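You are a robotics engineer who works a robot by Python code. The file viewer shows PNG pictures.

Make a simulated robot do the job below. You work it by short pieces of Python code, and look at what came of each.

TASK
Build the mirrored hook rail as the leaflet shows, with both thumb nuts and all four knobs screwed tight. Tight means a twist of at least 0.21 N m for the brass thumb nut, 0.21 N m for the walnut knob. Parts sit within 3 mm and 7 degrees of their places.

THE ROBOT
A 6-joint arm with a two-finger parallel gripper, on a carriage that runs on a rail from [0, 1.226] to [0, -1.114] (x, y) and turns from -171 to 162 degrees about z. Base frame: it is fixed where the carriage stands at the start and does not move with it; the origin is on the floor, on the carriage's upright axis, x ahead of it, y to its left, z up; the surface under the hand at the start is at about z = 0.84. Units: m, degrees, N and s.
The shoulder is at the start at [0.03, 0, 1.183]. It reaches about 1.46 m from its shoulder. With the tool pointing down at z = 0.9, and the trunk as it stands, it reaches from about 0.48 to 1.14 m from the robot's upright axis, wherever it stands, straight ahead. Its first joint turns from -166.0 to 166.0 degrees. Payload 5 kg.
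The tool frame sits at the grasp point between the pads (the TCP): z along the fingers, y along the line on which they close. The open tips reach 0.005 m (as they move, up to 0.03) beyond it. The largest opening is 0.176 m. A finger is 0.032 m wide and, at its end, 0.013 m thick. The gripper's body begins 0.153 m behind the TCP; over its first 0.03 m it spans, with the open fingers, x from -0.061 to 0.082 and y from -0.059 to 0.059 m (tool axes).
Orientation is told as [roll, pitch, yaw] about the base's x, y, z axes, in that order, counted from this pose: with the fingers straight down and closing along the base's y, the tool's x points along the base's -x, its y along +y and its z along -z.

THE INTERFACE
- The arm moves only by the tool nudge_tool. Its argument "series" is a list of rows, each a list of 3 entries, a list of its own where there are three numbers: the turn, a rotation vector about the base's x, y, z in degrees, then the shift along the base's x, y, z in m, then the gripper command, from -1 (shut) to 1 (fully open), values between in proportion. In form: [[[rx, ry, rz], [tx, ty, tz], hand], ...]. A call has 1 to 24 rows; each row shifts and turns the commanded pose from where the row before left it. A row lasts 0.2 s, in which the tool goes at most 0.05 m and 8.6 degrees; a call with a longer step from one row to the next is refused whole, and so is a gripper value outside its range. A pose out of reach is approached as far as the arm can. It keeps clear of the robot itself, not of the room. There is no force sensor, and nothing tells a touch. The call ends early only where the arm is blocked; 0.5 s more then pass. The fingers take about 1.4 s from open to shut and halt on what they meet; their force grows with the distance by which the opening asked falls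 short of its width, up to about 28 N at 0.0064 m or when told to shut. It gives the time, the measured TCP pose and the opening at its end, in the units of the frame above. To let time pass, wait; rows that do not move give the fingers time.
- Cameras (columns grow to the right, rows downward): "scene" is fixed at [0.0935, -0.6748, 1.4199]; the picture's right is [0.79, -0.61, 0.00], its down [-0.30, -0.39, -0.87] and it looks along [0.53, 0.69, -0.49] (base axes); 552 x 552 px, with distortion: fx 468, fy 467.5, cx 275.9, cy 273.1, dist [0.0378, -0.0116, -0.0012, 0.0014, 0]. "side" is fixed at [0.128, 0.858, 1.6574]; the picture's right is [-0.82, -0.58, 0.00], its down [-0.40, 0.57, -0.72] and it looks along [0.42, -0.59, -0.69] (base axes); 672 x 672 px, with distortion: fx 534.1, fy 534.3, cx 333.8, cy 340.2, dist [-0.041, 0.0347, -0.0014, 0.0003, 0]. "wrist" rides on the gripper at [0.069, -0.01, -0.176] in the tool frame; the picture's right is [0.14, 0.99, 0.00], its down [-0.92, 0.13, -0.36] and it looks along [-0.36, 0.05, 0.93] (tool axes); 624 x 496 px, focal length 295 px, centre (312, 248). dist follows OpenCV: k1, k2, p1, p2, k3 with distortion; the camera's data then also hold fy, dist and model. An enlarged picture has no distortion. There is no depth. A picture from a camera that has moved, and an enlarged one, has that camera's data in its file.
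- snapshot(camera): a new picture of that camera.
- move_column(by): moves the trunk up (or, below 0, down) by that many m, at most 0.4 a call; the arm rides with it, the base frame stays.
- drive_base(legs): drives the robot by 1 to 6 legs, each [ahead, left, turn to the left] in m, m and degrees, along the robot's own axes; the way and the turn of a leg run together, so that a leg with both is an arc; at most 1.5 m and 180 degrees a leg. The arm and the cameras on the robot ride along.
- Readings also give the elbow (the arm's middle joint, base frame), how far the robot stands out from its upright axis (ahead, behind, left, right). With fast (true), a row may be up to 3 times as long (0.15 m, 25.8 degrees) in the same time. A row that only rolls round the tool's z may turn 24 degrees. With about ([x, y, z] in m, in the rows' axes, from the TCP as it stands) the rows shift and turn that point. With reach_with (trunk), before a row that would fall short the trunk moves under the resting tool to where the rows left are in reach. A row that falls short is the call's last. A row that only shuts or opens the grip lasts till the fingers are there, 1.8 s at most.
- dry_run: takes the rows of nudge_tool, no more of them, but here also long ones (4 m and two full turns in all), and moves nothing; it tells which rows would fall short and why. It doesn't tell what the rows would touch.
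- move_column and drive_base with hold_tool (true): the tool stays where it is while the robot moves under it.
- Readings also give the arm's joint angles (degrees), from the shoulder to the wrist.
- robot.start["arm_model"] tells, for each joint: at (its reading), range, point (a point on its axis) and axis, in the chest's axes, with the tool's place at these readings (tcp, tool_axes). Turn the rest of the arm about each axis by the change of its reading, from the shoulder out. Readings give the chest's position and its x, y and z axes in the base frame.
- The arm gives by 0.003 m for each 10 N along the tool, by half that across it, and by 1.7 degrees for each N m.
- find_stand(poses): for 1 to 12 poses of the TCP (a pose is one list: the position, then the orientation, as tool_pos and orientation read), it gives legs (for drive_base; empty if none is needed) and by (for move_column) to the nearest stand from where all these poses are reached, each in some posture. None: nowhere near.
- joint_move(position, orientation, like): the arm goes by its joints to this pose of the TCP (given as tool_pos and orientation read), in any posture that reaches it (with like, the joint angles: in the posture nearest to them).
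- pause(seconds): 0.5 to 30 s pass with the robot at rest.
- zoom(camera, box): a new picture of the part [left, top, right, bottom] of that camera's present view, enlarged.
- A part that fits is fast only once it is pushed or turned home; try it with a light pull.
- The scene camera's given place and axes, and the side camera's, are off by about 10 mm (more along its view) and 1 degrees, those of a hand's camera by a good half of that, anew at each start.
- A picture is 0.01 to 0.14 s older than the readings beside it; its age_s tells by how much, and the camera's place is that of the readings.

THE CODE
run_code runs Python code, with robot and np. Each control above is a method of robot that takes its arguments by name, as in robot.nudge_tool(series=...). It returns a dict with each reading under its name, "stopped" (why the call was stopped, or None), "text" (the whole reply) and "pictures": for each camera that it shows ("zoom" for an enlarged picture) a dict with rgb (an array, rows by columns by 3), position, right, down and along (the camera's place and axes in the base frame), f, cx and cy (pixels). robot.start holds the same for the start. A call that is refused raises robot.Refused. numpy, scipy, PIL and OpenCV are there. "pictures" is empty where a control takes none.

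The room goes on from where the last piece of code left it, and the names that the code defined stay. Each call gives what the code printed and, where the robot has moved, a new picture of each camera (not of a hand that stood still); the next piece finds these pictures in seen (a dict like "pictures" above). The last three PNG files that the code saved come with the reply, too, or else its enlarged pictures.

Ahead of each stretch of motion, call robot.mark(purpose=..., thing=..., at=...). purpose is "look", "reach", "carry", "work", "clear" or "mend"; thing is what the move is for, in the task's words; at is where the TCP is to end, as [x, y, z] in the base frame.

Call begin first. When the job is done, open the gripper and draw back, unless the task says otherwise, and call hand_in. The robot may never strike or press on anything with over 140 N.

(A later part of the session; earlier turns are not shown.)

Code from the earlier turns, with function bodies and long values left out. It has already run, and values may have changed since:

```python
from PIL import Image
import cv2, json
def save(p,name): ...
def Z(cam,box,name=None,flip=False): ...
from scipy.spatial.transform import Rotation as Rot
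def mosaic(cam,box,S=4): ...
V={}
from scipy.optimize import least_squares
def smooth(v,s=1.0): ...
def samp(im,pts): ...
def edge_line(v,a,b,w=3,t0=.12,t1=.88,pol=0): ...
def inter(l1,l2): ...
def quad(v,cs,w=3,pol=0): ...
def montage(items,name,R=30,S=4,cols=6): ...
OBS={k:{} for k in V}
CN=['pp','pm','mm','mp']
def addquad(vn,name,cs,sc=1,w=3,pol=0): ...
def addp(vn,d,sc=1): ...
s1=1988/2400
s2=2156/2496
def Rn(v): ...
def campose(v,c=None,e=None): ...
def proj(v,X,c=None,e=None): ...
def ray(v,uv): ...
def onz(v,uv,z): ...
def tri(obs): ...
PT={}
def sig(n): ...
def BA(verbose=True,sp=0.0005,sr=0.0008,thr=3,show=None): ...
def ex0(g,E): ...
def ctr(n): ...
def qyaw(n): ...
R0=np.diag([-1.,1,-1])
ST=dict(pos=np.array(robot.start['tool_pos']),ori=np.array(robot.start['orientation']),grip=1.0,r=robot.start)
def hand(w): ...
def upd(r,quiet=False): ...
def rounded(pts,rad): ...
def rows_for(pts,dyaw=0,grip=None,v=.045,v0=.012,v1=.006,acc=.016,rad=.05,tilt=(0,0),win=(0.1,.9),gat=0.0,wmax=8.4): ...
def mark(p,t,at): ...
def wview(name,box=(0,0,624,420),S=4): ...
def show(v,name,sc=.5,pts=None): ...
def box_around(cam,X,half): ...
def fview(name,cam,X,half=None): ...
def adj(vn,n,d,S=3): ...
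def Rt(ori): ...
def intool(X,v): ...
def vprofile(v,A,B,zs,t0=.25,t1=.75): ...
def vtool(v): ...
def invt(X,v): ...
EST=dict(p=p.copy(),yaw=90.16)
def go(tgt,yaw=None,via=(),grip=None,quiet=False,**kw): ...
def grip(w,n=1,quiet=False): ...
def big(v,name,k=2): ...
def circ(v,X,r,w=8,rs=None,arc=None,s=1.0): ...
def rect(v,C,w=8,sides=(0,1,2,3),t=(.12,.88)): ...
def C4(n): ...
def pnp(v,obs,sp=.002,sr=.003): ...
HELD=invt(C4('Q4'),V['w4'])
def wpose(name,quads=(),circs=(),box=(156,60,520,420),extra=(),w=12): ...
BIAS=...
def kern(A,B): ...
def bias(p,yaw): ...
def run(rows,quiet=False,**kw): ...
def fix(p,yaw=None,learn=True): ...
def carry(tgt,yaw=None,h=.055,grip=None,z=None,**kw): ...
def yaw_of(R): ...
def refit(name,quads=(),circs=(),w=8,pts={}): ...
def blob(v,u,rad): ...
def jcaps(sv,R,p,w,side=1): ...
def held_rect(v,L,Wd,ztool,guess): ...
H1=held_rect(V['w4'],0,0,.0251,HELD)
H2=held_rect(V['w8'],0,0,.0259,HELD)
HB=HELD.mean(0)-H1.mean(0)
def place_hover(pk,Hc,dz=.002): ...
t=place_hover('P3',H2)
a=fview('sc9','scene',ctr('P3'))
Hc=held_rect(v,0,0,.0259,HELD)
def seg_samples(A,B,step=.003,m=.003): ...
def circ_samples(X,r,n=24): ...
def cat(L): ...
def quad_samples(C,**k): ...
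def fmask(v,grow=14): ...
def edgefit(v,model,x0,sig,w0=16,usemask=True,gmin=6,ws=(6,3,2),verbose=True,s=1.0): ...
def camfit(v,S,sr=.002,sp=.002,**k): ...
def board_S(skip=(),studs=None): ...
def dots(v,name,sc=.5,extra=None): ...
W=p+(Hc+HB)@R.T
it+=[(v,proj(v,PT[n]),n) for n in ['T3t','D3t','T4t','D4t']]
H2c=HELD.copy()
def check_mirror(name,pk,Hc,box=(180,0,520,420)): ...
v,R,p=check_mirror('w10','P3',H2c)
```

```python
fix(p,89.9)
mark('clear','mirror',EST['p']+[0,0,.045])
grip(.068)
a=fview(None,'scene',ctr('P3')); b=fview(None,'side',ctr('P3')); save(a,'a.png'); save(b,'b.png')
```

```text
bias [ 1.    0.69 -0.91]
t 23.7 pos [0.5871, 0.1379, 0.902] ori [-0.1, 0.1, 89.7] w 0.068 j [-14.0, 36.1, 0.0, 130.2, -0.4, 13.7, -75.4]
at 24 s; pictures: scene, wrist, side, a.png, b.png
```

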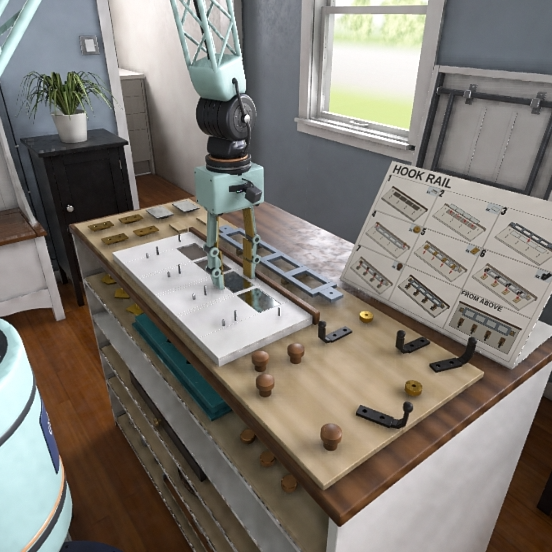

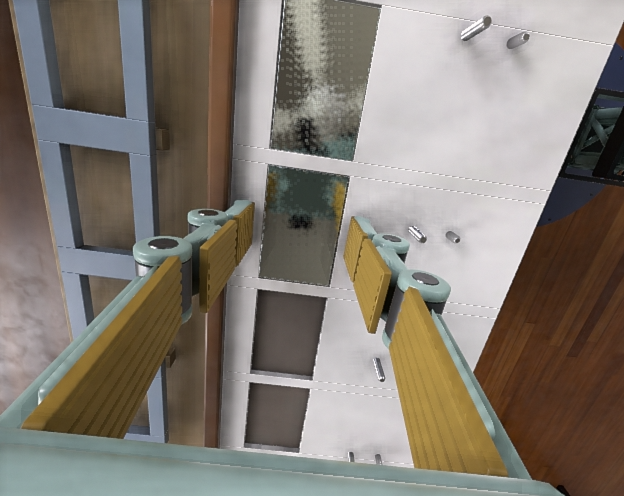

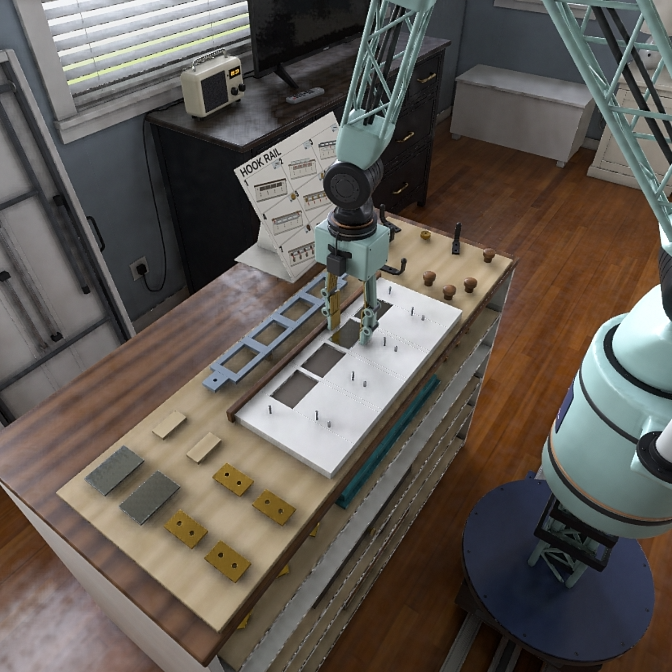

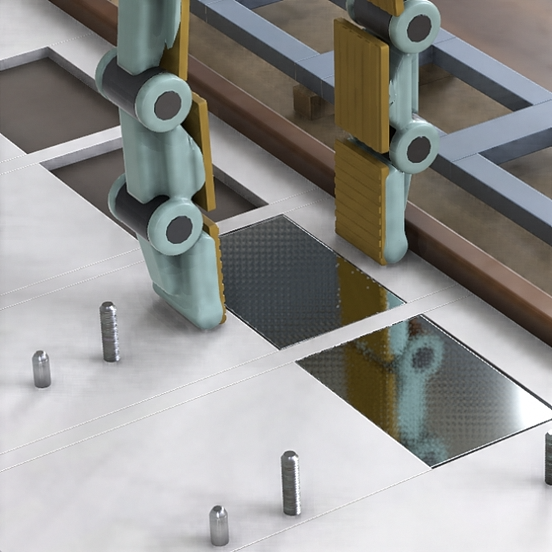

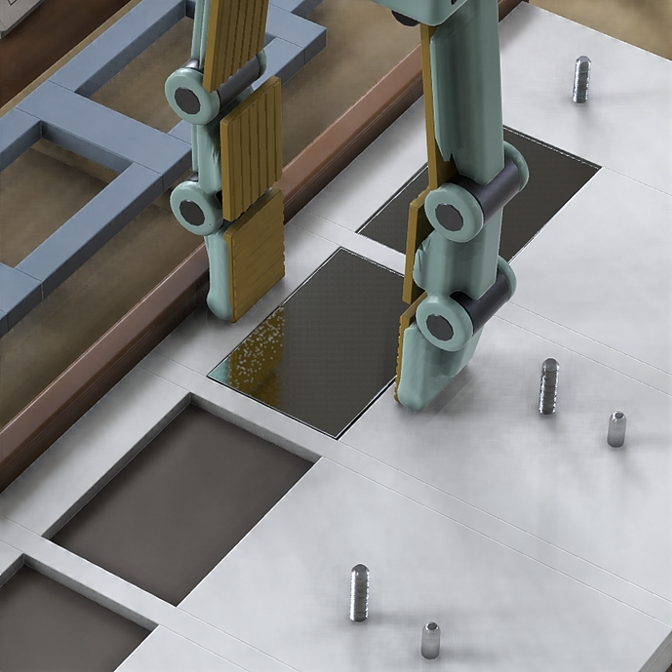

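```python
g=ctr('M4')+[0,0,.0268]
mark('reach','mirror',g)
carry(g,h=.045,v1=.002)
def tray_S(ms=(),bs=('B1','B2','B3','B4')):
    return cat([quad_samples(C4(n)) for n in ms]+[circ_samples(PT[n+k],.0038) for n in bs for k in 'ab'])
v=wview('w11',(156,0,624,380)); R,p=camfit(v,tray_S(['M3','M4']),usemask=False); dots(v,'a.png')
a=fview('sc11','scene',g+[0,0,-.0]); j=jcaps(a,R,p,.068); print('overlap',ctr('M4')[2]-((j['p2'][2]+j['m2'][2])/2-.0458))
```

```text
t 27.6 pos [0.642, 0.6514, 0.8895] ori [-0.1, 0.1, 89.7] w 0.068 j [-46.8, 52.7, 0.0, 84.9, -0.1, 42.5, -42.9] 
   reading - aim (mm) [-0.3 -0.3 -0.5]
  edgefit n 257/299 med 0.39 px shift [ 0. -7.]
  tool [0.6431 0.6534 0.8899] [-0.01 -0.02 89.85] e [ 0.14 -0.08 -0.05] minus aim [ 0.54 -0.31  0.42]
    p1 [348. 368.] tool [ 17.1  54.  -65.7] z 0.9556
    m1 [749. 286.] tool [ 17.1 -53.1 -65.4] z 0.9553
    p2 [381. 561.] tool [ 17.1  52.6 -15.6] z 0.9055
    m2 [764. 475.] tool [ 17.1 -51.8 -15.3] z 0.9052
overlap 0.0031241369975489874
at 28 s; pictures: scene, wrist, side, a.png
```

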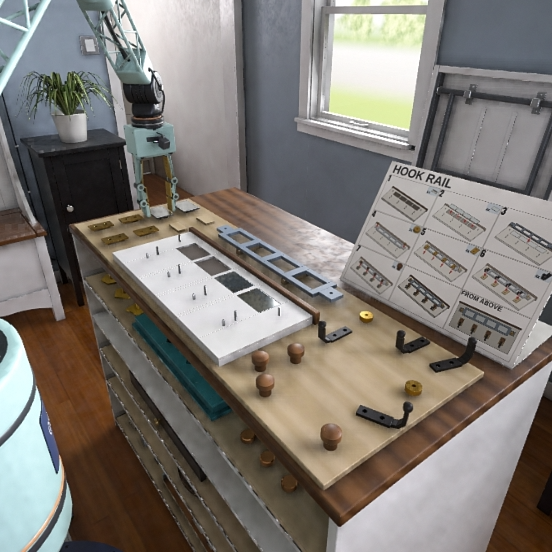

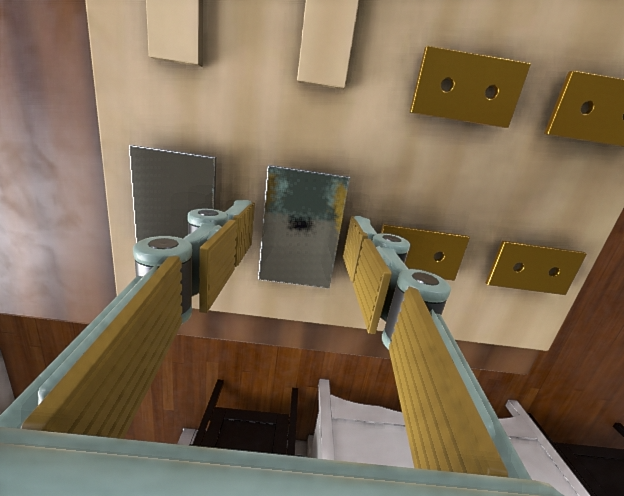

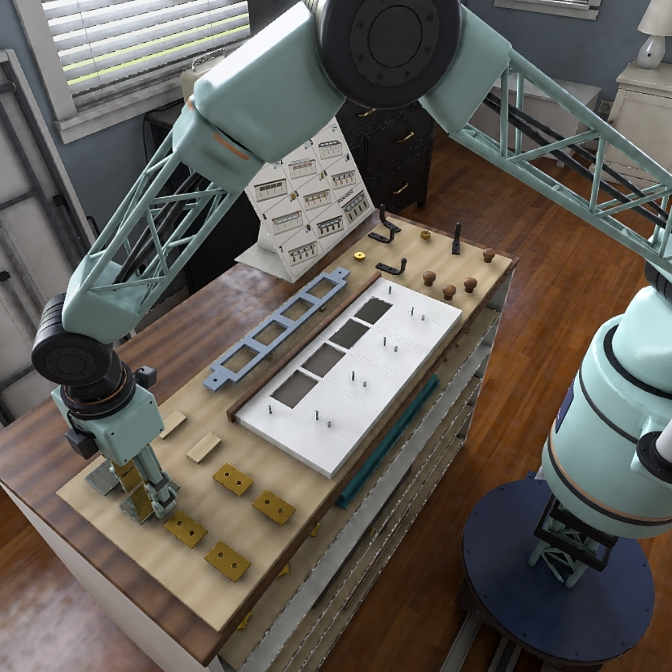

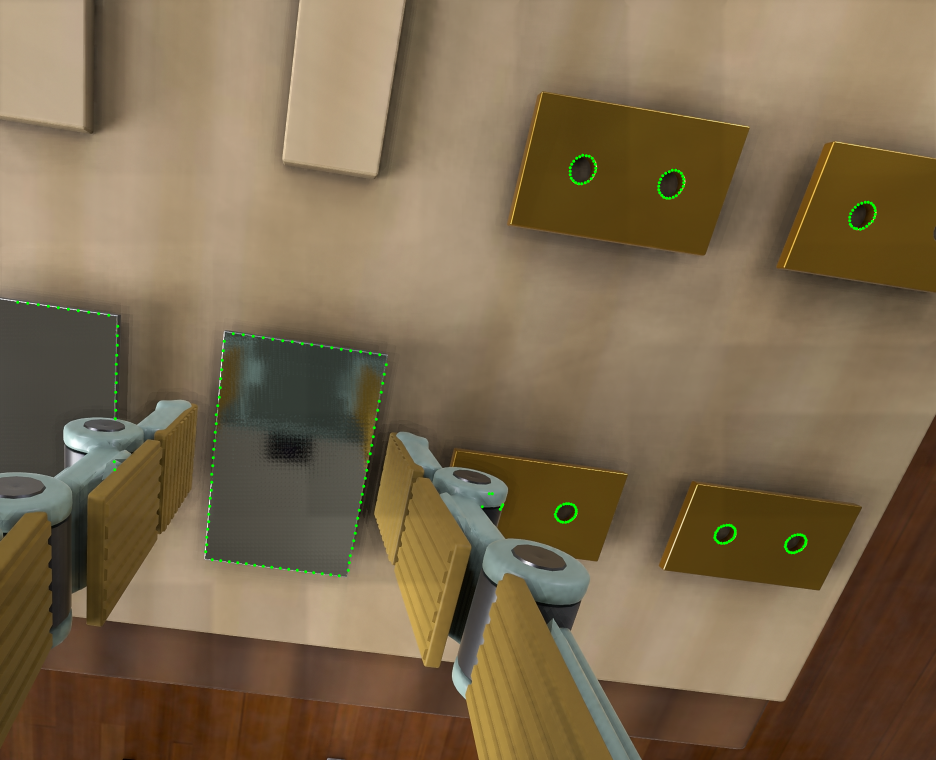

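```python
def grab_mirror(m,others,name):
    r=grip(.049); assert abs(r['grip_width']-.055)<.002
    v=wview(name,(156,0,624,380)); R,p=camfit(v,tray_S([m]),usemask=False)
    a=fview(None,'scene',ctr(m)+[0,0,.027]); j=jcaps(a,R,p,.055); ov=ctr(m)[2]-((j['p2'][2]+j['m2'][2])/2-.0458); print('overlap',ov)
    fix(p,yaw_of(R))
    Hc=HELD.copy(); Hc[:,2]=.0305-ov; c=invt(ctr(m),v); print('centre in hand',c*1e3)
    Hc[:,0]+=c[0]-Hc[:,0].mean(); Hc[:,1]+=-.0001-Hc[:,1].mean()
    return Hc,ov
H3,ov=grab_mirror('M4',['M3'],'w12')
assert 0.0025<ov<.006
HB=np.zeros(3)
t=place_hover('P2',H3,dz=.0015)
mark('carry','mirror',t-[0,0,.0015])
carry(t,v1=.002)
v,R,p=check_mirror('w13','P2',H3)
```

```text
t 28.8 pos [0.6421, 0.6512, 0.8896] ori [-0.1, 0.1, 89.7] w 0.0548 j [-46.8, 52.7, 0.0, 84.9, -0.1, 42.4, -42.9] 
  edgefit n 225/252 med 0.35 px shift [ 0. -6.]
  tool [0.643  0.6532 0.8894] [ 0.05  0.07 89.92] e [0.02 0.   0.03] minus aim [ 0.5  -0.47 -0.03]
    p1 [378. 364.] tool [ 17.1  46.6 -65.6] z 0.9550
    m1 [726. 293.] tool [ 17.1 -46.5 -65.5] z 0.9549
    p2 [410. 557.] tool [ 17.1  45.3 -15.4] z 0.9049
    m2 [742. 482.] tool [ 17.1 -45.3 -15.4] z 0.9048
overlap 0.003592171571954017
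  bias [ 1.69  2.22 -1.49]
centre in hand [-0.5053  0.4812 26.7662]
t 32.2 pos [0.5888, 0.2332, 0.9023] ori [-0.1, 0.1, 89.7] w 0.0548 j [-22.8, 37.1, 0.0, 126.3, -0.4, 16.6, -66.7] 
   reading - aim (mm) [ 1.  -2.7  0.7]
  edgefit n 169/180 med 0.30 px shift [-4.  3.]
  tool [0.5883 0.2345 0.9021] [-0.3   0.12 89.91] e [-0.05 -0.24  0.  ] minus aim [ 1.26 -0.49  0.08]
[[ 0.59 -1.43  5.21]
 [ 0.75  0.21  5.38]
 [ 2.23  0.48  5.1 ]
 [ 2.2  -1.36  4.92]] [ 1.4423 -0.5269  5.1521]
at 32 s; pictures: scene, wrist, side, a.png
```

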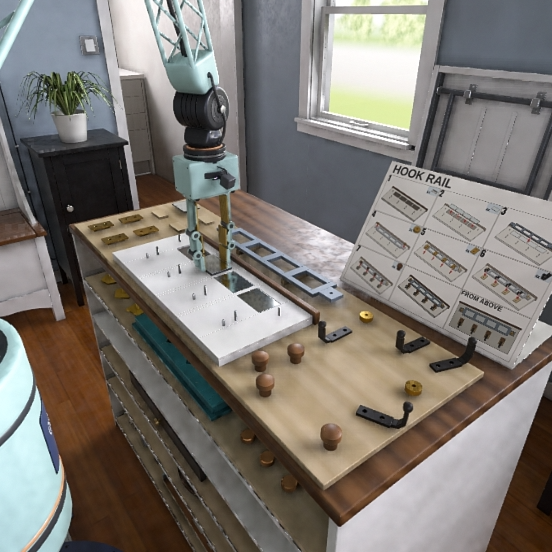

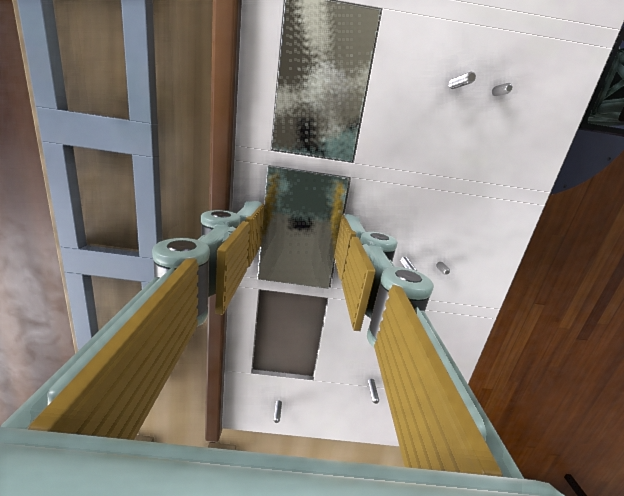

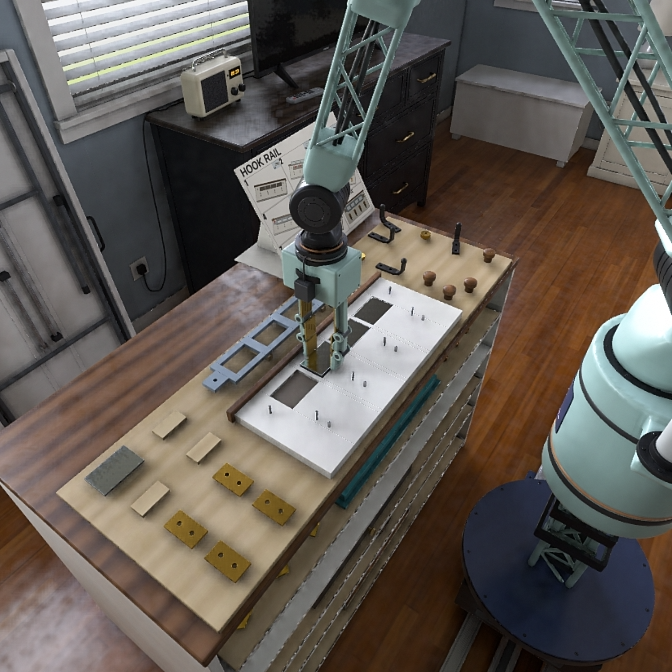

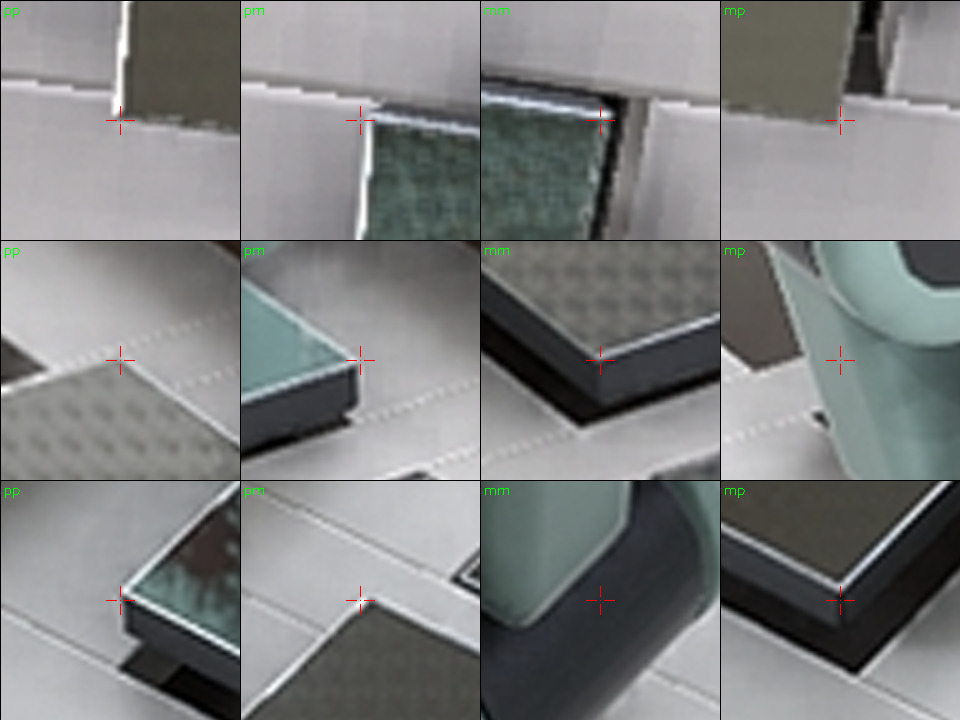

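```python
fix(p,yaw_of(R))
t=EST['p']+[-.0012,.0006,-.0009]
go(t,via=[t+[0,0,.0007]],v0=.001,v1=.001)
v,R,p=check_mirror('w14','P2',H3)
```

```text
bias [ 2.21  0.76 -0.98]
t 32.8 pos [0.5877, 0.235, 0.9023] ori [-0.1, 0.1, 89.7] w 0.0548 j [-22.9, 37.2, 0.0, 126.4, -0.4, 16.5, -66.5] 
   reading - aim (mm) [ 0.6 -0.1  1.1]
  edgefit n 158/200 med 0.46 px shift [-6.  0.]
  tool [0.5873 0.235  0.9018] [-0.01  0.24 90.05] e [-0.1   0.02  0.15] minus aim [ 0.2  -0.09  0.63]
[[-0.65 -0.91  4.71]
 [-0.28  0.73  5.06]
 [ 1.2   0.86  5.06]
 [ 0.96 -0.97  4.7 ]] [ 0.3069 -0.0716  4.8835]
at 33 s; pictures: scene, wrist, side, a.png
```

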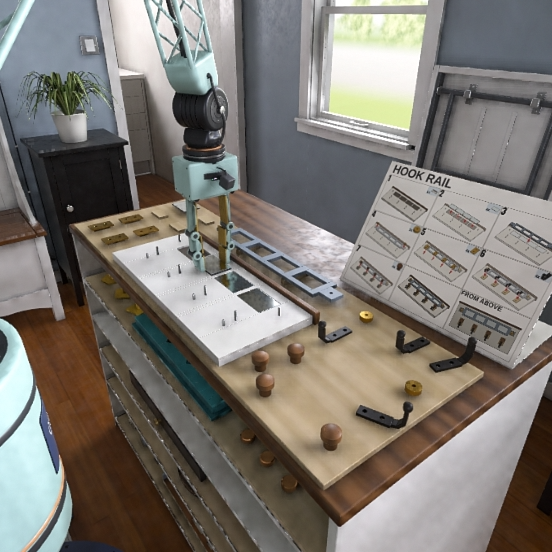

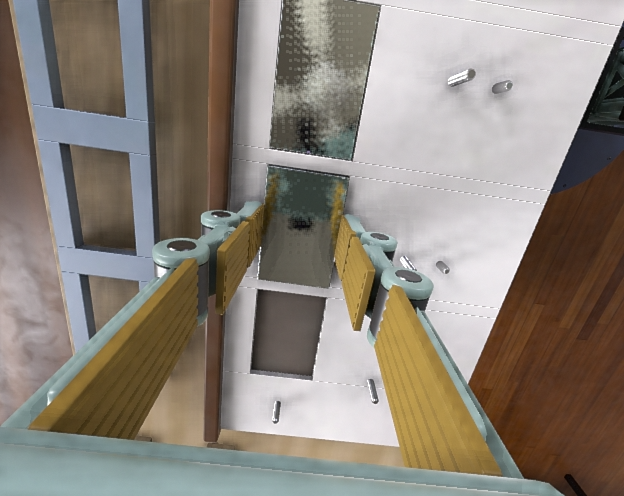

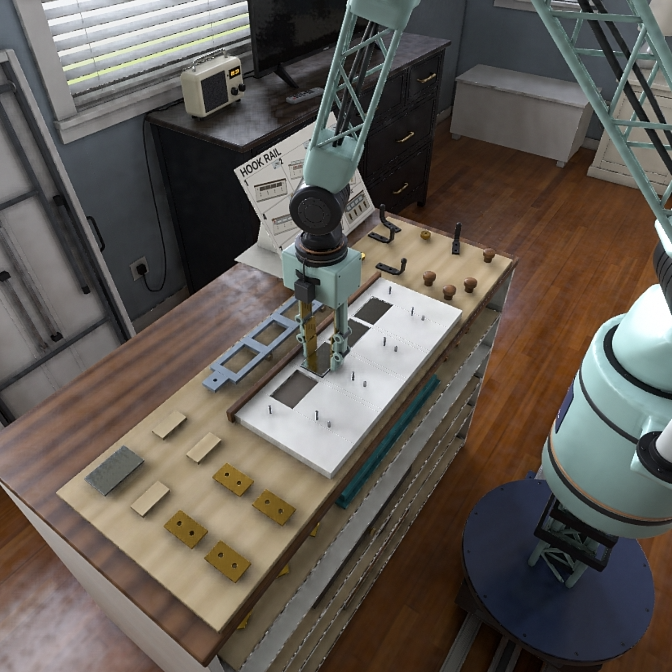

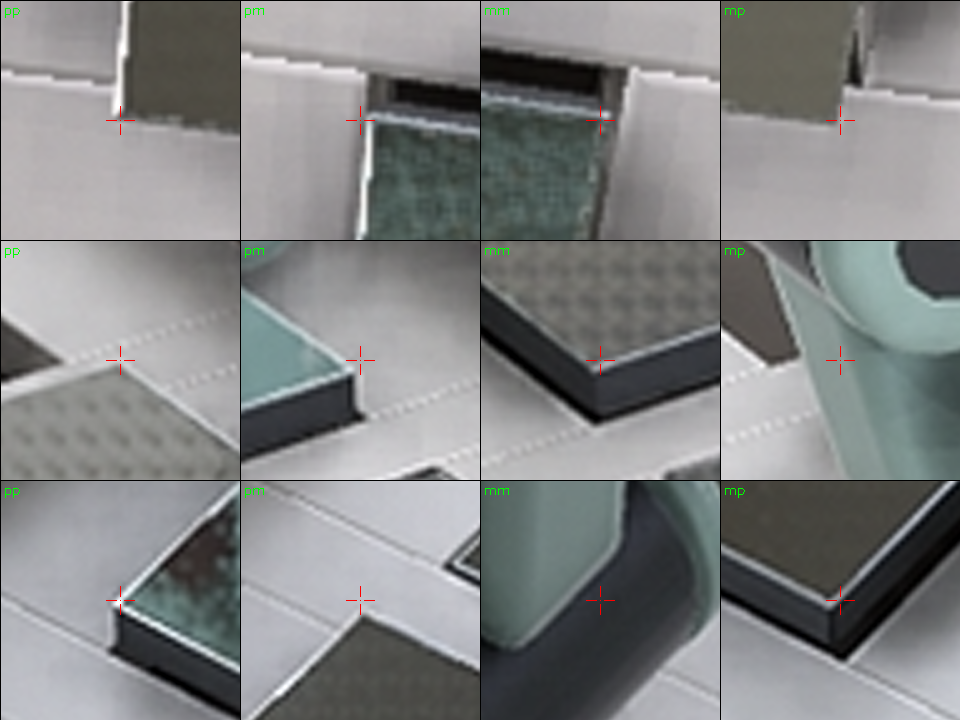

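```python
def camfit(v,S,sr=.0015,sp=.002,starts=None,**k):
    X,T=S; mod=lambda e:(proj(v,X,None,e),proj(v,X+T*1e-4,None,e)); sig=np.array([sr]*3+[sp]*3)
    v.pop('e',None); p0=vtool(v)[1]; best=None
    for d in [np.zeros(3),EST['p']-p0,EST['p']-p0+[0,0,.001],EST['p']-p0-[0,0,.001]]:
        x=edgefit(v,mod,np.r_[0,0,0,d],sig,verbose=False,**k); e=v['_T'][1]; sc=(np.abs(e)<.8).sum()
        if best is None or sc>best[0]: best=(sc,x,v['_T'])
    v['e']=x=best[1]; v['_T']=best[2]
    R,p=vtool(v); print('  inl %d med %.2f tool'%(best[0],np.median(np.abs(best[2][1]))),p,Rot.from_matrix(R@R0.T).as_euler('xyz',degrees=True).round(2),'e',np.degrees(x[:3]).round(2),'minus aim',((p-EST['p'])*1e3).round(2)); return R,p
for k in ['w14']:
    v=V[k]; R,p=camfit(v,board_S(skip=['P2'])); W=p+H3@R.T; print(((W-C4('P2'))*1e3).round(2),(W.mean(0)-ctr('P2'))*1e3)
dots(v,'a.png',.7)
```

```text
inl 157 med 0.29 tool [0.5872 0.2355 0.9007] [-0.33  0.13 89.89] e [ 0.02 -0.3  -0.02] minus aim [ 0.08  0.43 -0.47]
[[-0.51 -0.42  3.85]
 [-0.37  1.22  4.03]
 [ 1.1   1.51  3.72]
 [ 1.11 -0.32  3.53]] [0.3324 0.4998 3.7857]
at 33 s; pictures: a.png
```

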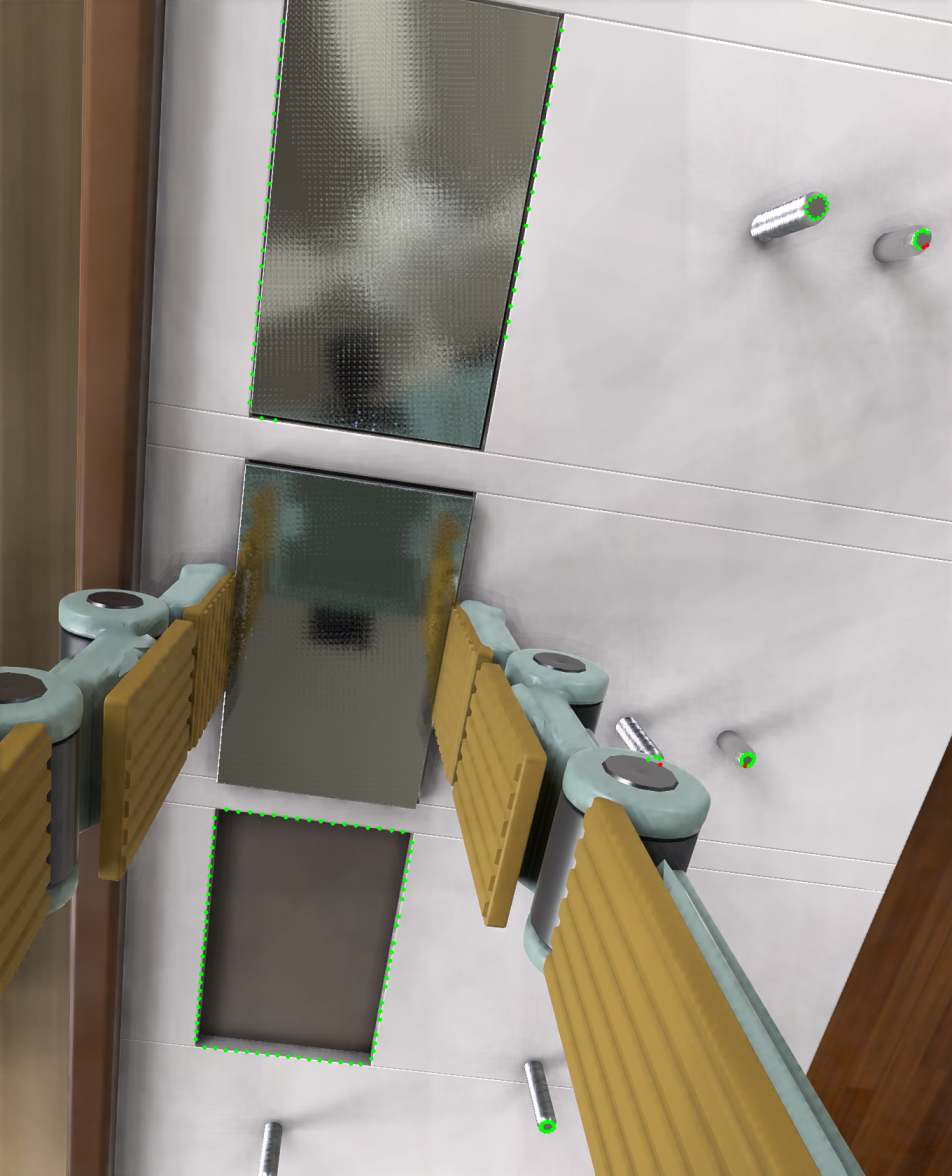

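```python
fix(p,89.89)
run([[[0,0,0],[-.0001,-.0003,-.0002],ST['grip']]]); EST['p']+=[-.0001,-.0003,-.0002]
mark('clear','mirror',EST['p']+[0,0,.045])
grip(.068)
a=fview(None,'scene',ctr('P2')); b=fview(None,'side',ctr('P2')); save(a,'a.png'); save(b,'b.png')
```

```text
bias [ 2.28  1.19 -1.45]
t 33.0 pos [0.5877, 0.235, 0.9024] ori [-0.1, 0.1, 89.7] w 0.0548 j [-22.9, 37.2, 0.0, 126.4, -0.4, 16.5, -66.6] 
t 33.8 pos [0.5874, 0.2346, 0.9024] ori [-0.1, 0.1, 89.7] w 0.0679 j [-22.9, 37.2, 0.0, 126.4, -0.4, 16.4, -66.6]
at 34 s; pictures: scene, wrist, side, a.png, b.png
```

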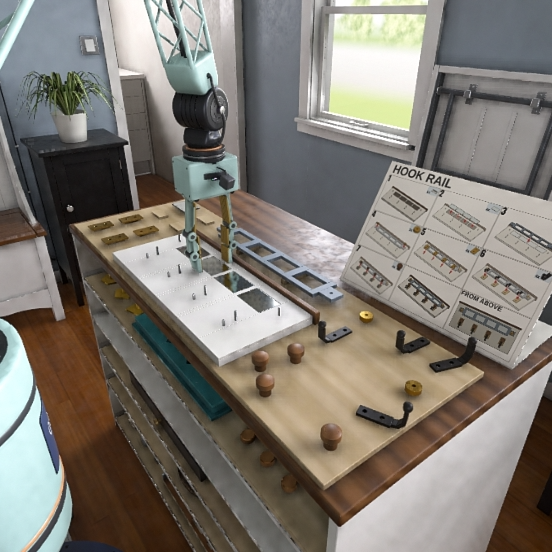

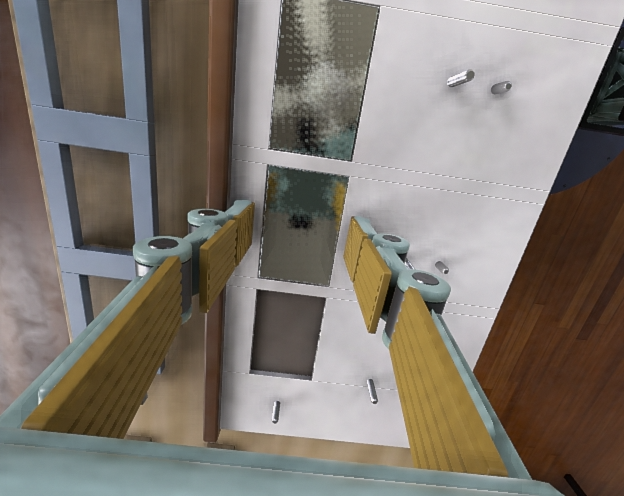

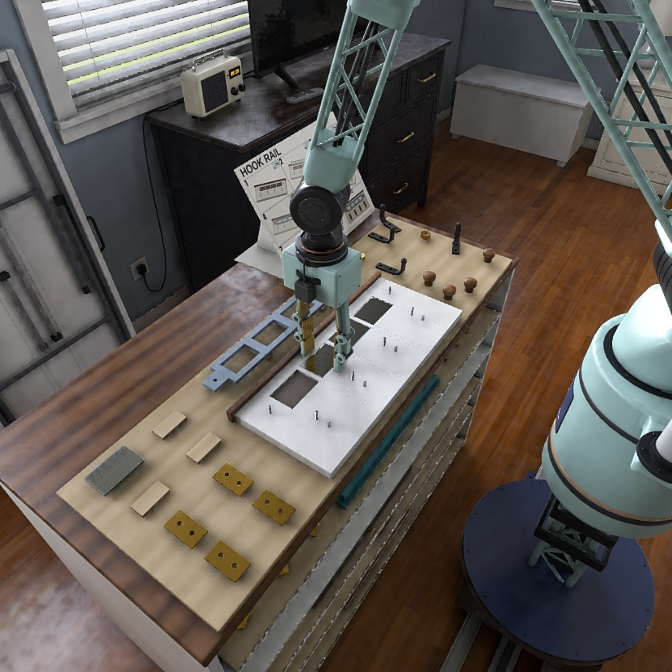

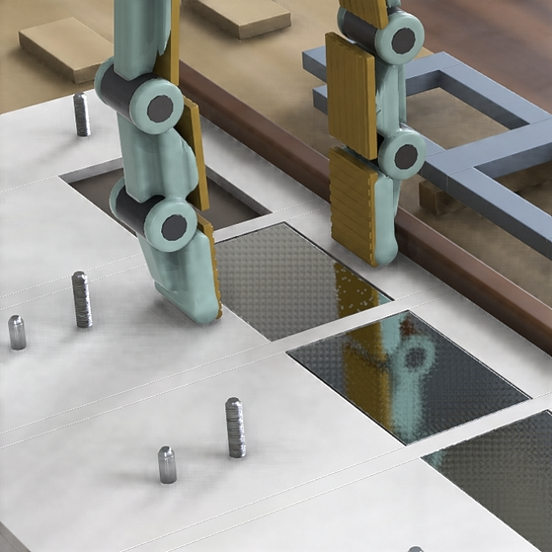

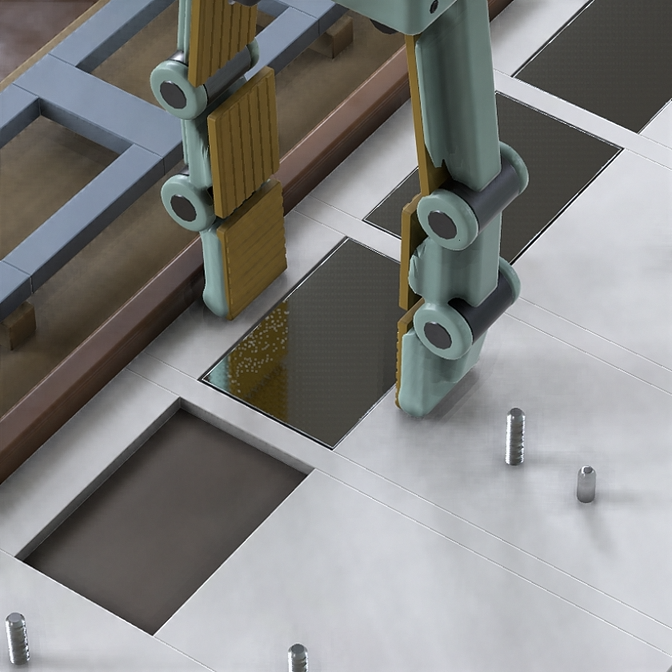

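```python
g=ctr('M3')+[0,0,.0268]
mark('reach','mirror',g)
carry(g,h=.045,v1=.002)
v=wview('w15',(156,0,624,380)); R,p=camfit(v,tray_S(['M3']),usemask=False)
a=fview(None,'scene',g); j=jcaps(a,R,p,.068); ov=ctr('M3')[2]-((j['p2'][2]+j['m2'][2])/2-.0458); print('overlap',ov)
assert .0022<ov<.005 and np.linalg.norm((p-g)[:2])<.002
H4,ov=grab_mirror('M3',[],'w16')
assert 0.0025<ov<.006
t=place_hover('P1',H4,dz=.002)
mark('carry','mirror',t-[0,0,.002])
carry(t,v1=.002)
v,R,p=check_mirror('w17','P1',H4,box=(156,0,624,420)); dots(v,'b.png')
```

```text
t 37.4 pos [0.7324, 0.6506, 0.8898] ori [-0.1, 0.1, 89.7] w 0.0679 j [-42.8, 57.4, 0.0, 73.1, -0.1, 49.6, -46.9] 
   reading - aim (mm) [-1.6 -1.8  0.4]
  inl 151 med 0.23 tool [0.7342 0.6522 0.8898] [-0.03  0.04 89.87] e [ 0.05 -0.16 -0.05] minus aim [ 1.37 -1.39  0.34]
    p1 [382. 372.] tool [ 17.1  54.  -65.3] z 0.9551
    m1 [757. 296.] tool [ 17.1 -53.2 -65. ] z 0.9549
    p2 [408. 561.] tool [ 17.1  52.7 -15.2] z 0.9049
    m2 [767. 481.] tool [ 17.1 -51.9 -14.8] z 0.9046
overlap 0.0036640913158523247
t 38.3 pos [0.7324, 0.6505, 0.8897] ori [-0.1, 0.1, 89.7] w 0.0549 j [-42.8, 57.4, 0.0, 73.1, -0.1, 49.5, -46.9] 
  inl 109 med 0.23 tool [0.7344 0.6521 0.8901] [-0.09  0.04 89.86] e [ 0.05 -0.2  -0.06] minus aim [ 1.66 -1.47  0.68]
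    p1 [408. 369.] tool [ 17.1  47.2 -64.7] z 0.9548
    m1 [734. 302.] tool [ 17.1 -46.1 -64.3] z 0.9545
    p2 [433. 557.] tool [ 17.1  46.1 -14.5] z 0.9046
    m2 [744. 487.] tool [ 17.1 -44.8 -14.2] z 0.9044
overlap 0.0039662162106555154
  bias [ 2.75  0.89 -0.69]
centre in hand [-1.4867  1.7022 27.4789]
t 41.5 pos [0.5866, 0.3279, 0.903] ori [-0.1, 0.1, 89.7] w 0.0549 j [-30.7, 38.7, 0.0, 121.0, -0.4, 20.3, -58.8] 
   reading - aim (mm) [-1.5 -1.6 -0.1]
  inl 83 med 0.25 tool [0.5868 0.3299 0.9016] [-0.    0.19 89.88] e [-0.   -0.02  0.01] minus aim [-0.4  -0.26 -0.9 ]
[[-1.11 -1.32  4.88]
 [-0.97  0.27  5.13]
 [ 0.36  0.73  5.21]
 [ 0.33 -0.98  4.94]] [-0.3464 -0.3238  5.0414]
at 41 s; pictures: scene, wrist, side, a.png, b.png
```

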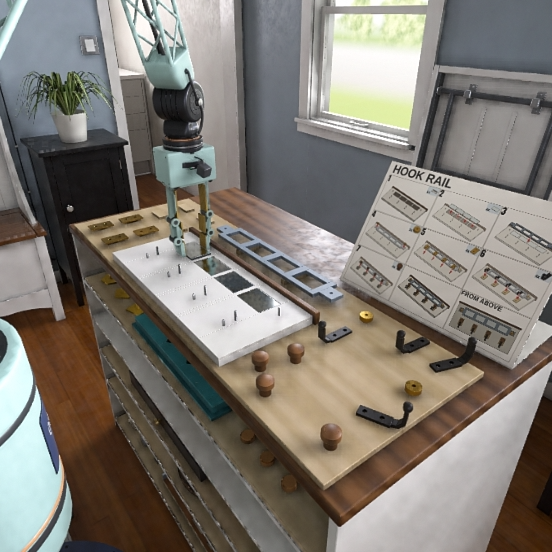

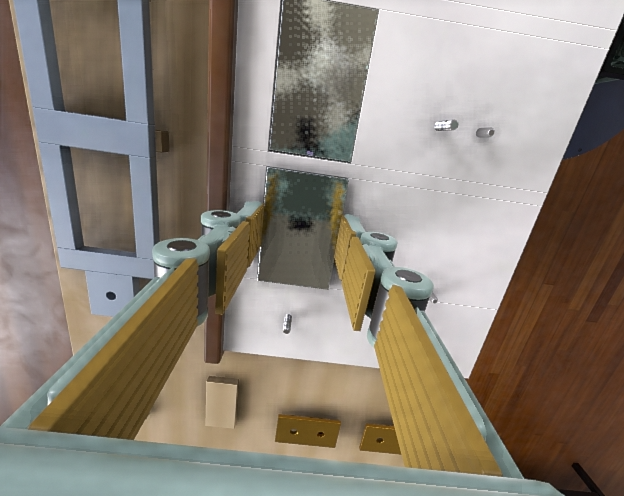

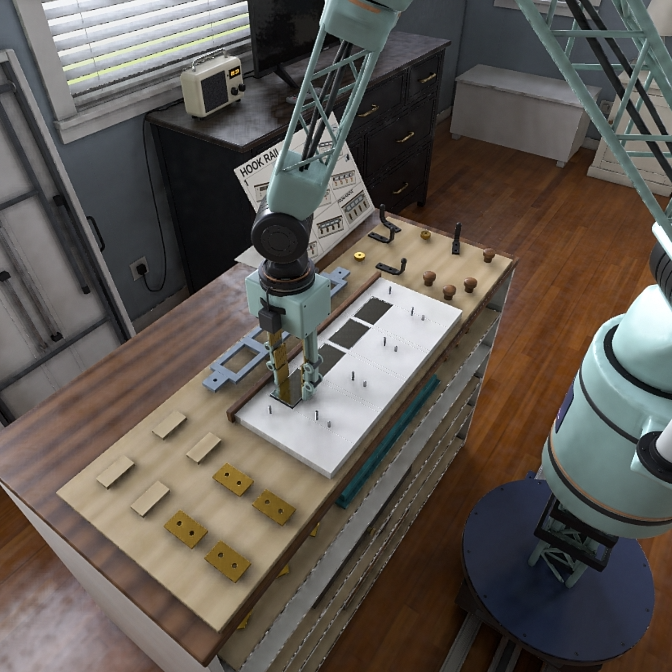

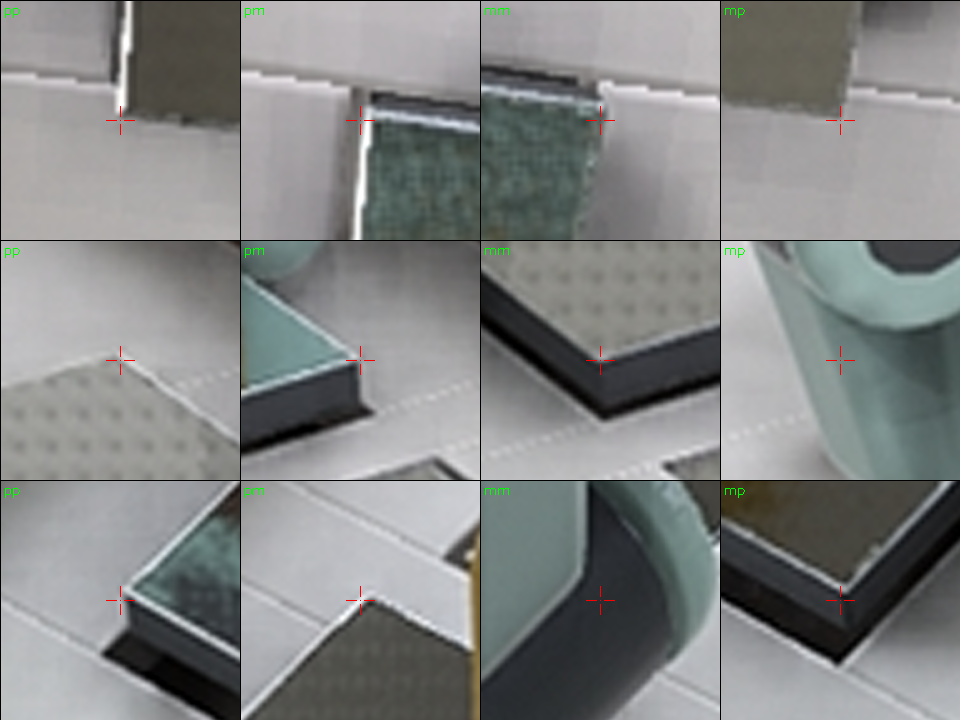

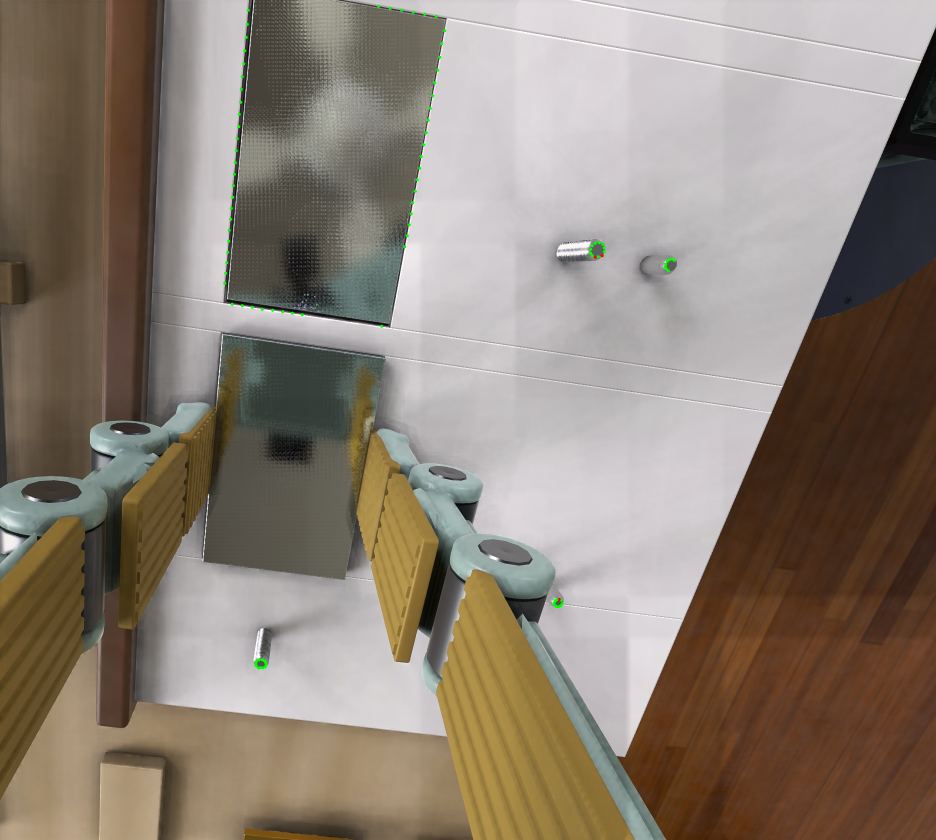

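```python
fix(p,yaw_of(R)); H4[:,0]+=.0003; H4[:,1]+=.00015
t=EST['p']+[.00045,.0005,-.0008]
go(t,via=[t+[0,0,.0006]],v0=.001,v1=.001)
v,R,p=check_mirror('w18','P1',H4,box=(156,0,520,420))
```

```text
bias [ 1.39  1.36 -2.18]
t 42.2 pos [0.5859, 0.3277, 0.9015] ori [0.1, 0.1, 89.9] w 0.0549 j [-30.7, 38.9, 0.0, 120.8, -0.4, 20.4, -58.7] 
   reading - aim (mm) [-1.3 -2.7  0.7]
  inl 81 med 0.26 tool [0.5872 0.3309 0.9007] [ 0.02  0.24 89.94] e [-0.    0.   -0.02] minus aim [-0.01  0.49 -0.07]
[[-0.88 -0.62  3.96]
 [-0.65  0.96  4.29]
 [ 0.68  1.36  4.39]
 [ 0.56 -0.34  4.05]] [-0.0733  0.3394  4.17  ]
at 42 s; pictures: scene, wrist, side, a.png
```

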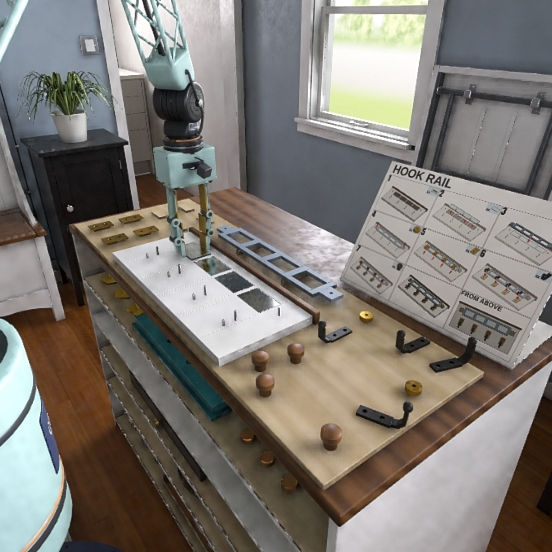

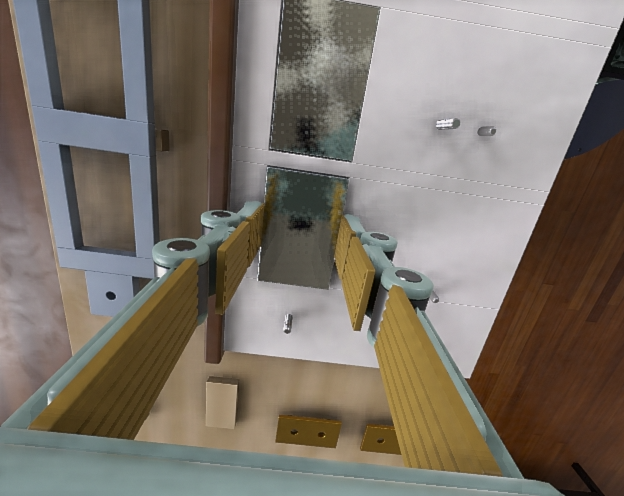

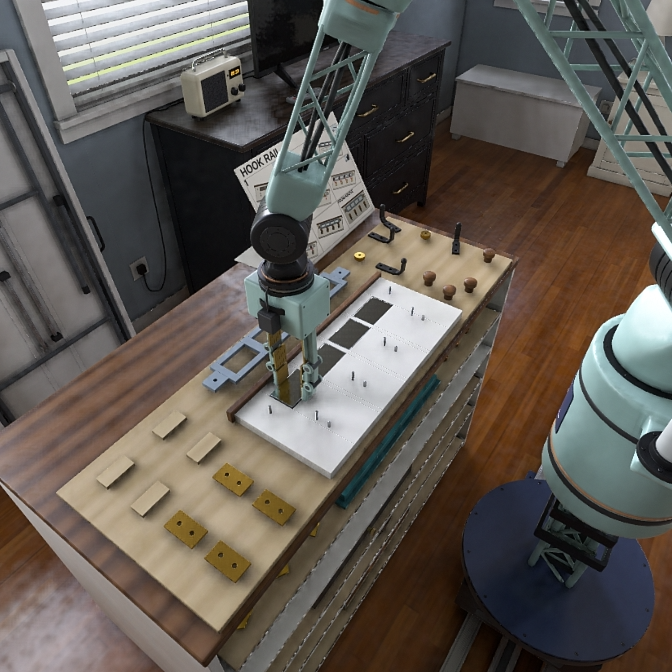

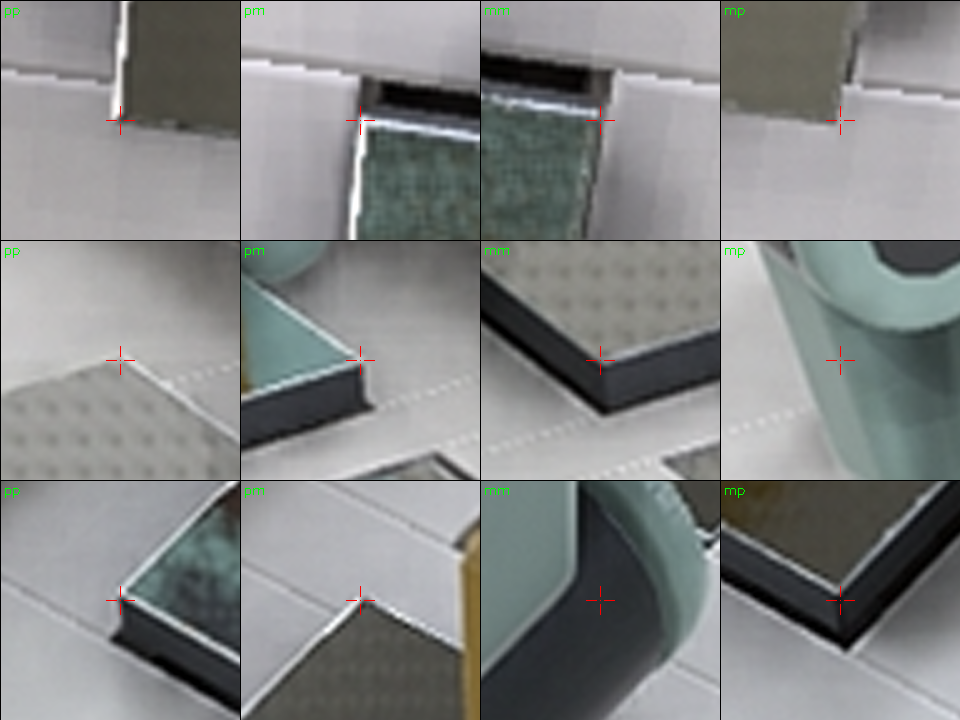

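```python
fix(p,yaw_of(R))
mark('clear','mirror',EST['p']+[0,0,.04])
grip(.080)
a=fview(None,'scene',ctr('P1')); b=fview(None,'side',ctr('P1')); save(a,'a.png'); save(b,'b.png')
# frame corners from the first mosaics
OBS['sc0'].update({});
addp('sc0',dict(Fpp=(900,289),Fmp=(792,319),Fpm=(1383,573),Fmm=(1263,623),FTpm=(1416,622),FTmm=(1357,649),FTmp=(783,287),FTpp=(834,274)))
addp('sd0',dict(Fpp=(659,734),Fmp=(769,794),Fpm=(1132,338),Fmm=(1231,380),FTpm=(1196,317),FTmm=(1244,336),FTmp=(681,828),FTpp=(627,797)),s1)
addp('w0',dict(Fpm=(1247,638),Fmm=(1279,471),Fmp=(2122,604),Fpp=(2075,762),FTpm=(1167,586),FTmm=(1180,501)),s2)
it=[(V[k],OBS[k][n],k+n) for k in ['sc0','sd0','w0'] for n in OBS[k] if n[0]=='F' and n[1]!='H']
montage(it,'c.png',R=20,S=4,cols=8)
for n in ['Fpp','Fmp','Fpm','Fmm','FTpp','FTmp','FTpm','FTmm']: print(n,tri([(V[k],OBS[k][n]) for k in ['sc0','sd0','w0'] if n in OBS[k]]))
for n in ['FHp','FHm','Spt','Smt','Spb','Smb']: print(n,PT[n])
```

```text
bias [ 1.38  1.85 -2.25]
t 43.0 pos [0.5854, 0.3277, 0.9014] ori [0.1, 0.1, 89.9] w 0.0795 j [-30.7, 38.9, 0.0, 120.9, -0.3, 20.4, -58.8] 
Fpp [0.7654 0.386  0.87  ]
Fmp [0.6943 0.3817 0.8675]
Fpm [ 0.7648 -0.0115  0.8702]
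Fmm [ 0.6935 -0.0116  0.87  ]
FTpp [0.7466 0.4253 0.8707]
FTmp [0.712  0.4249 0.8714]
FTpm [ 0.7467 -0.0512  0.8702]
FTmm [ 0.7114 -0.0517  0.8702]
FHp [0.7298 0.4057 0.8706]
FHm [ 0.7291 -0.0314  0.8706]
Spt [0.5872 0.4058 0.89  ]
Smt [ 0.5869 -0.0311  0.8896]
Spb [0.5871 0.4067 0.8703]
Smb [ 0.5866 -0.0314  0.8706]
at 43 s; pictures: scene, wrist, side, a.png, b.png, c.png
```

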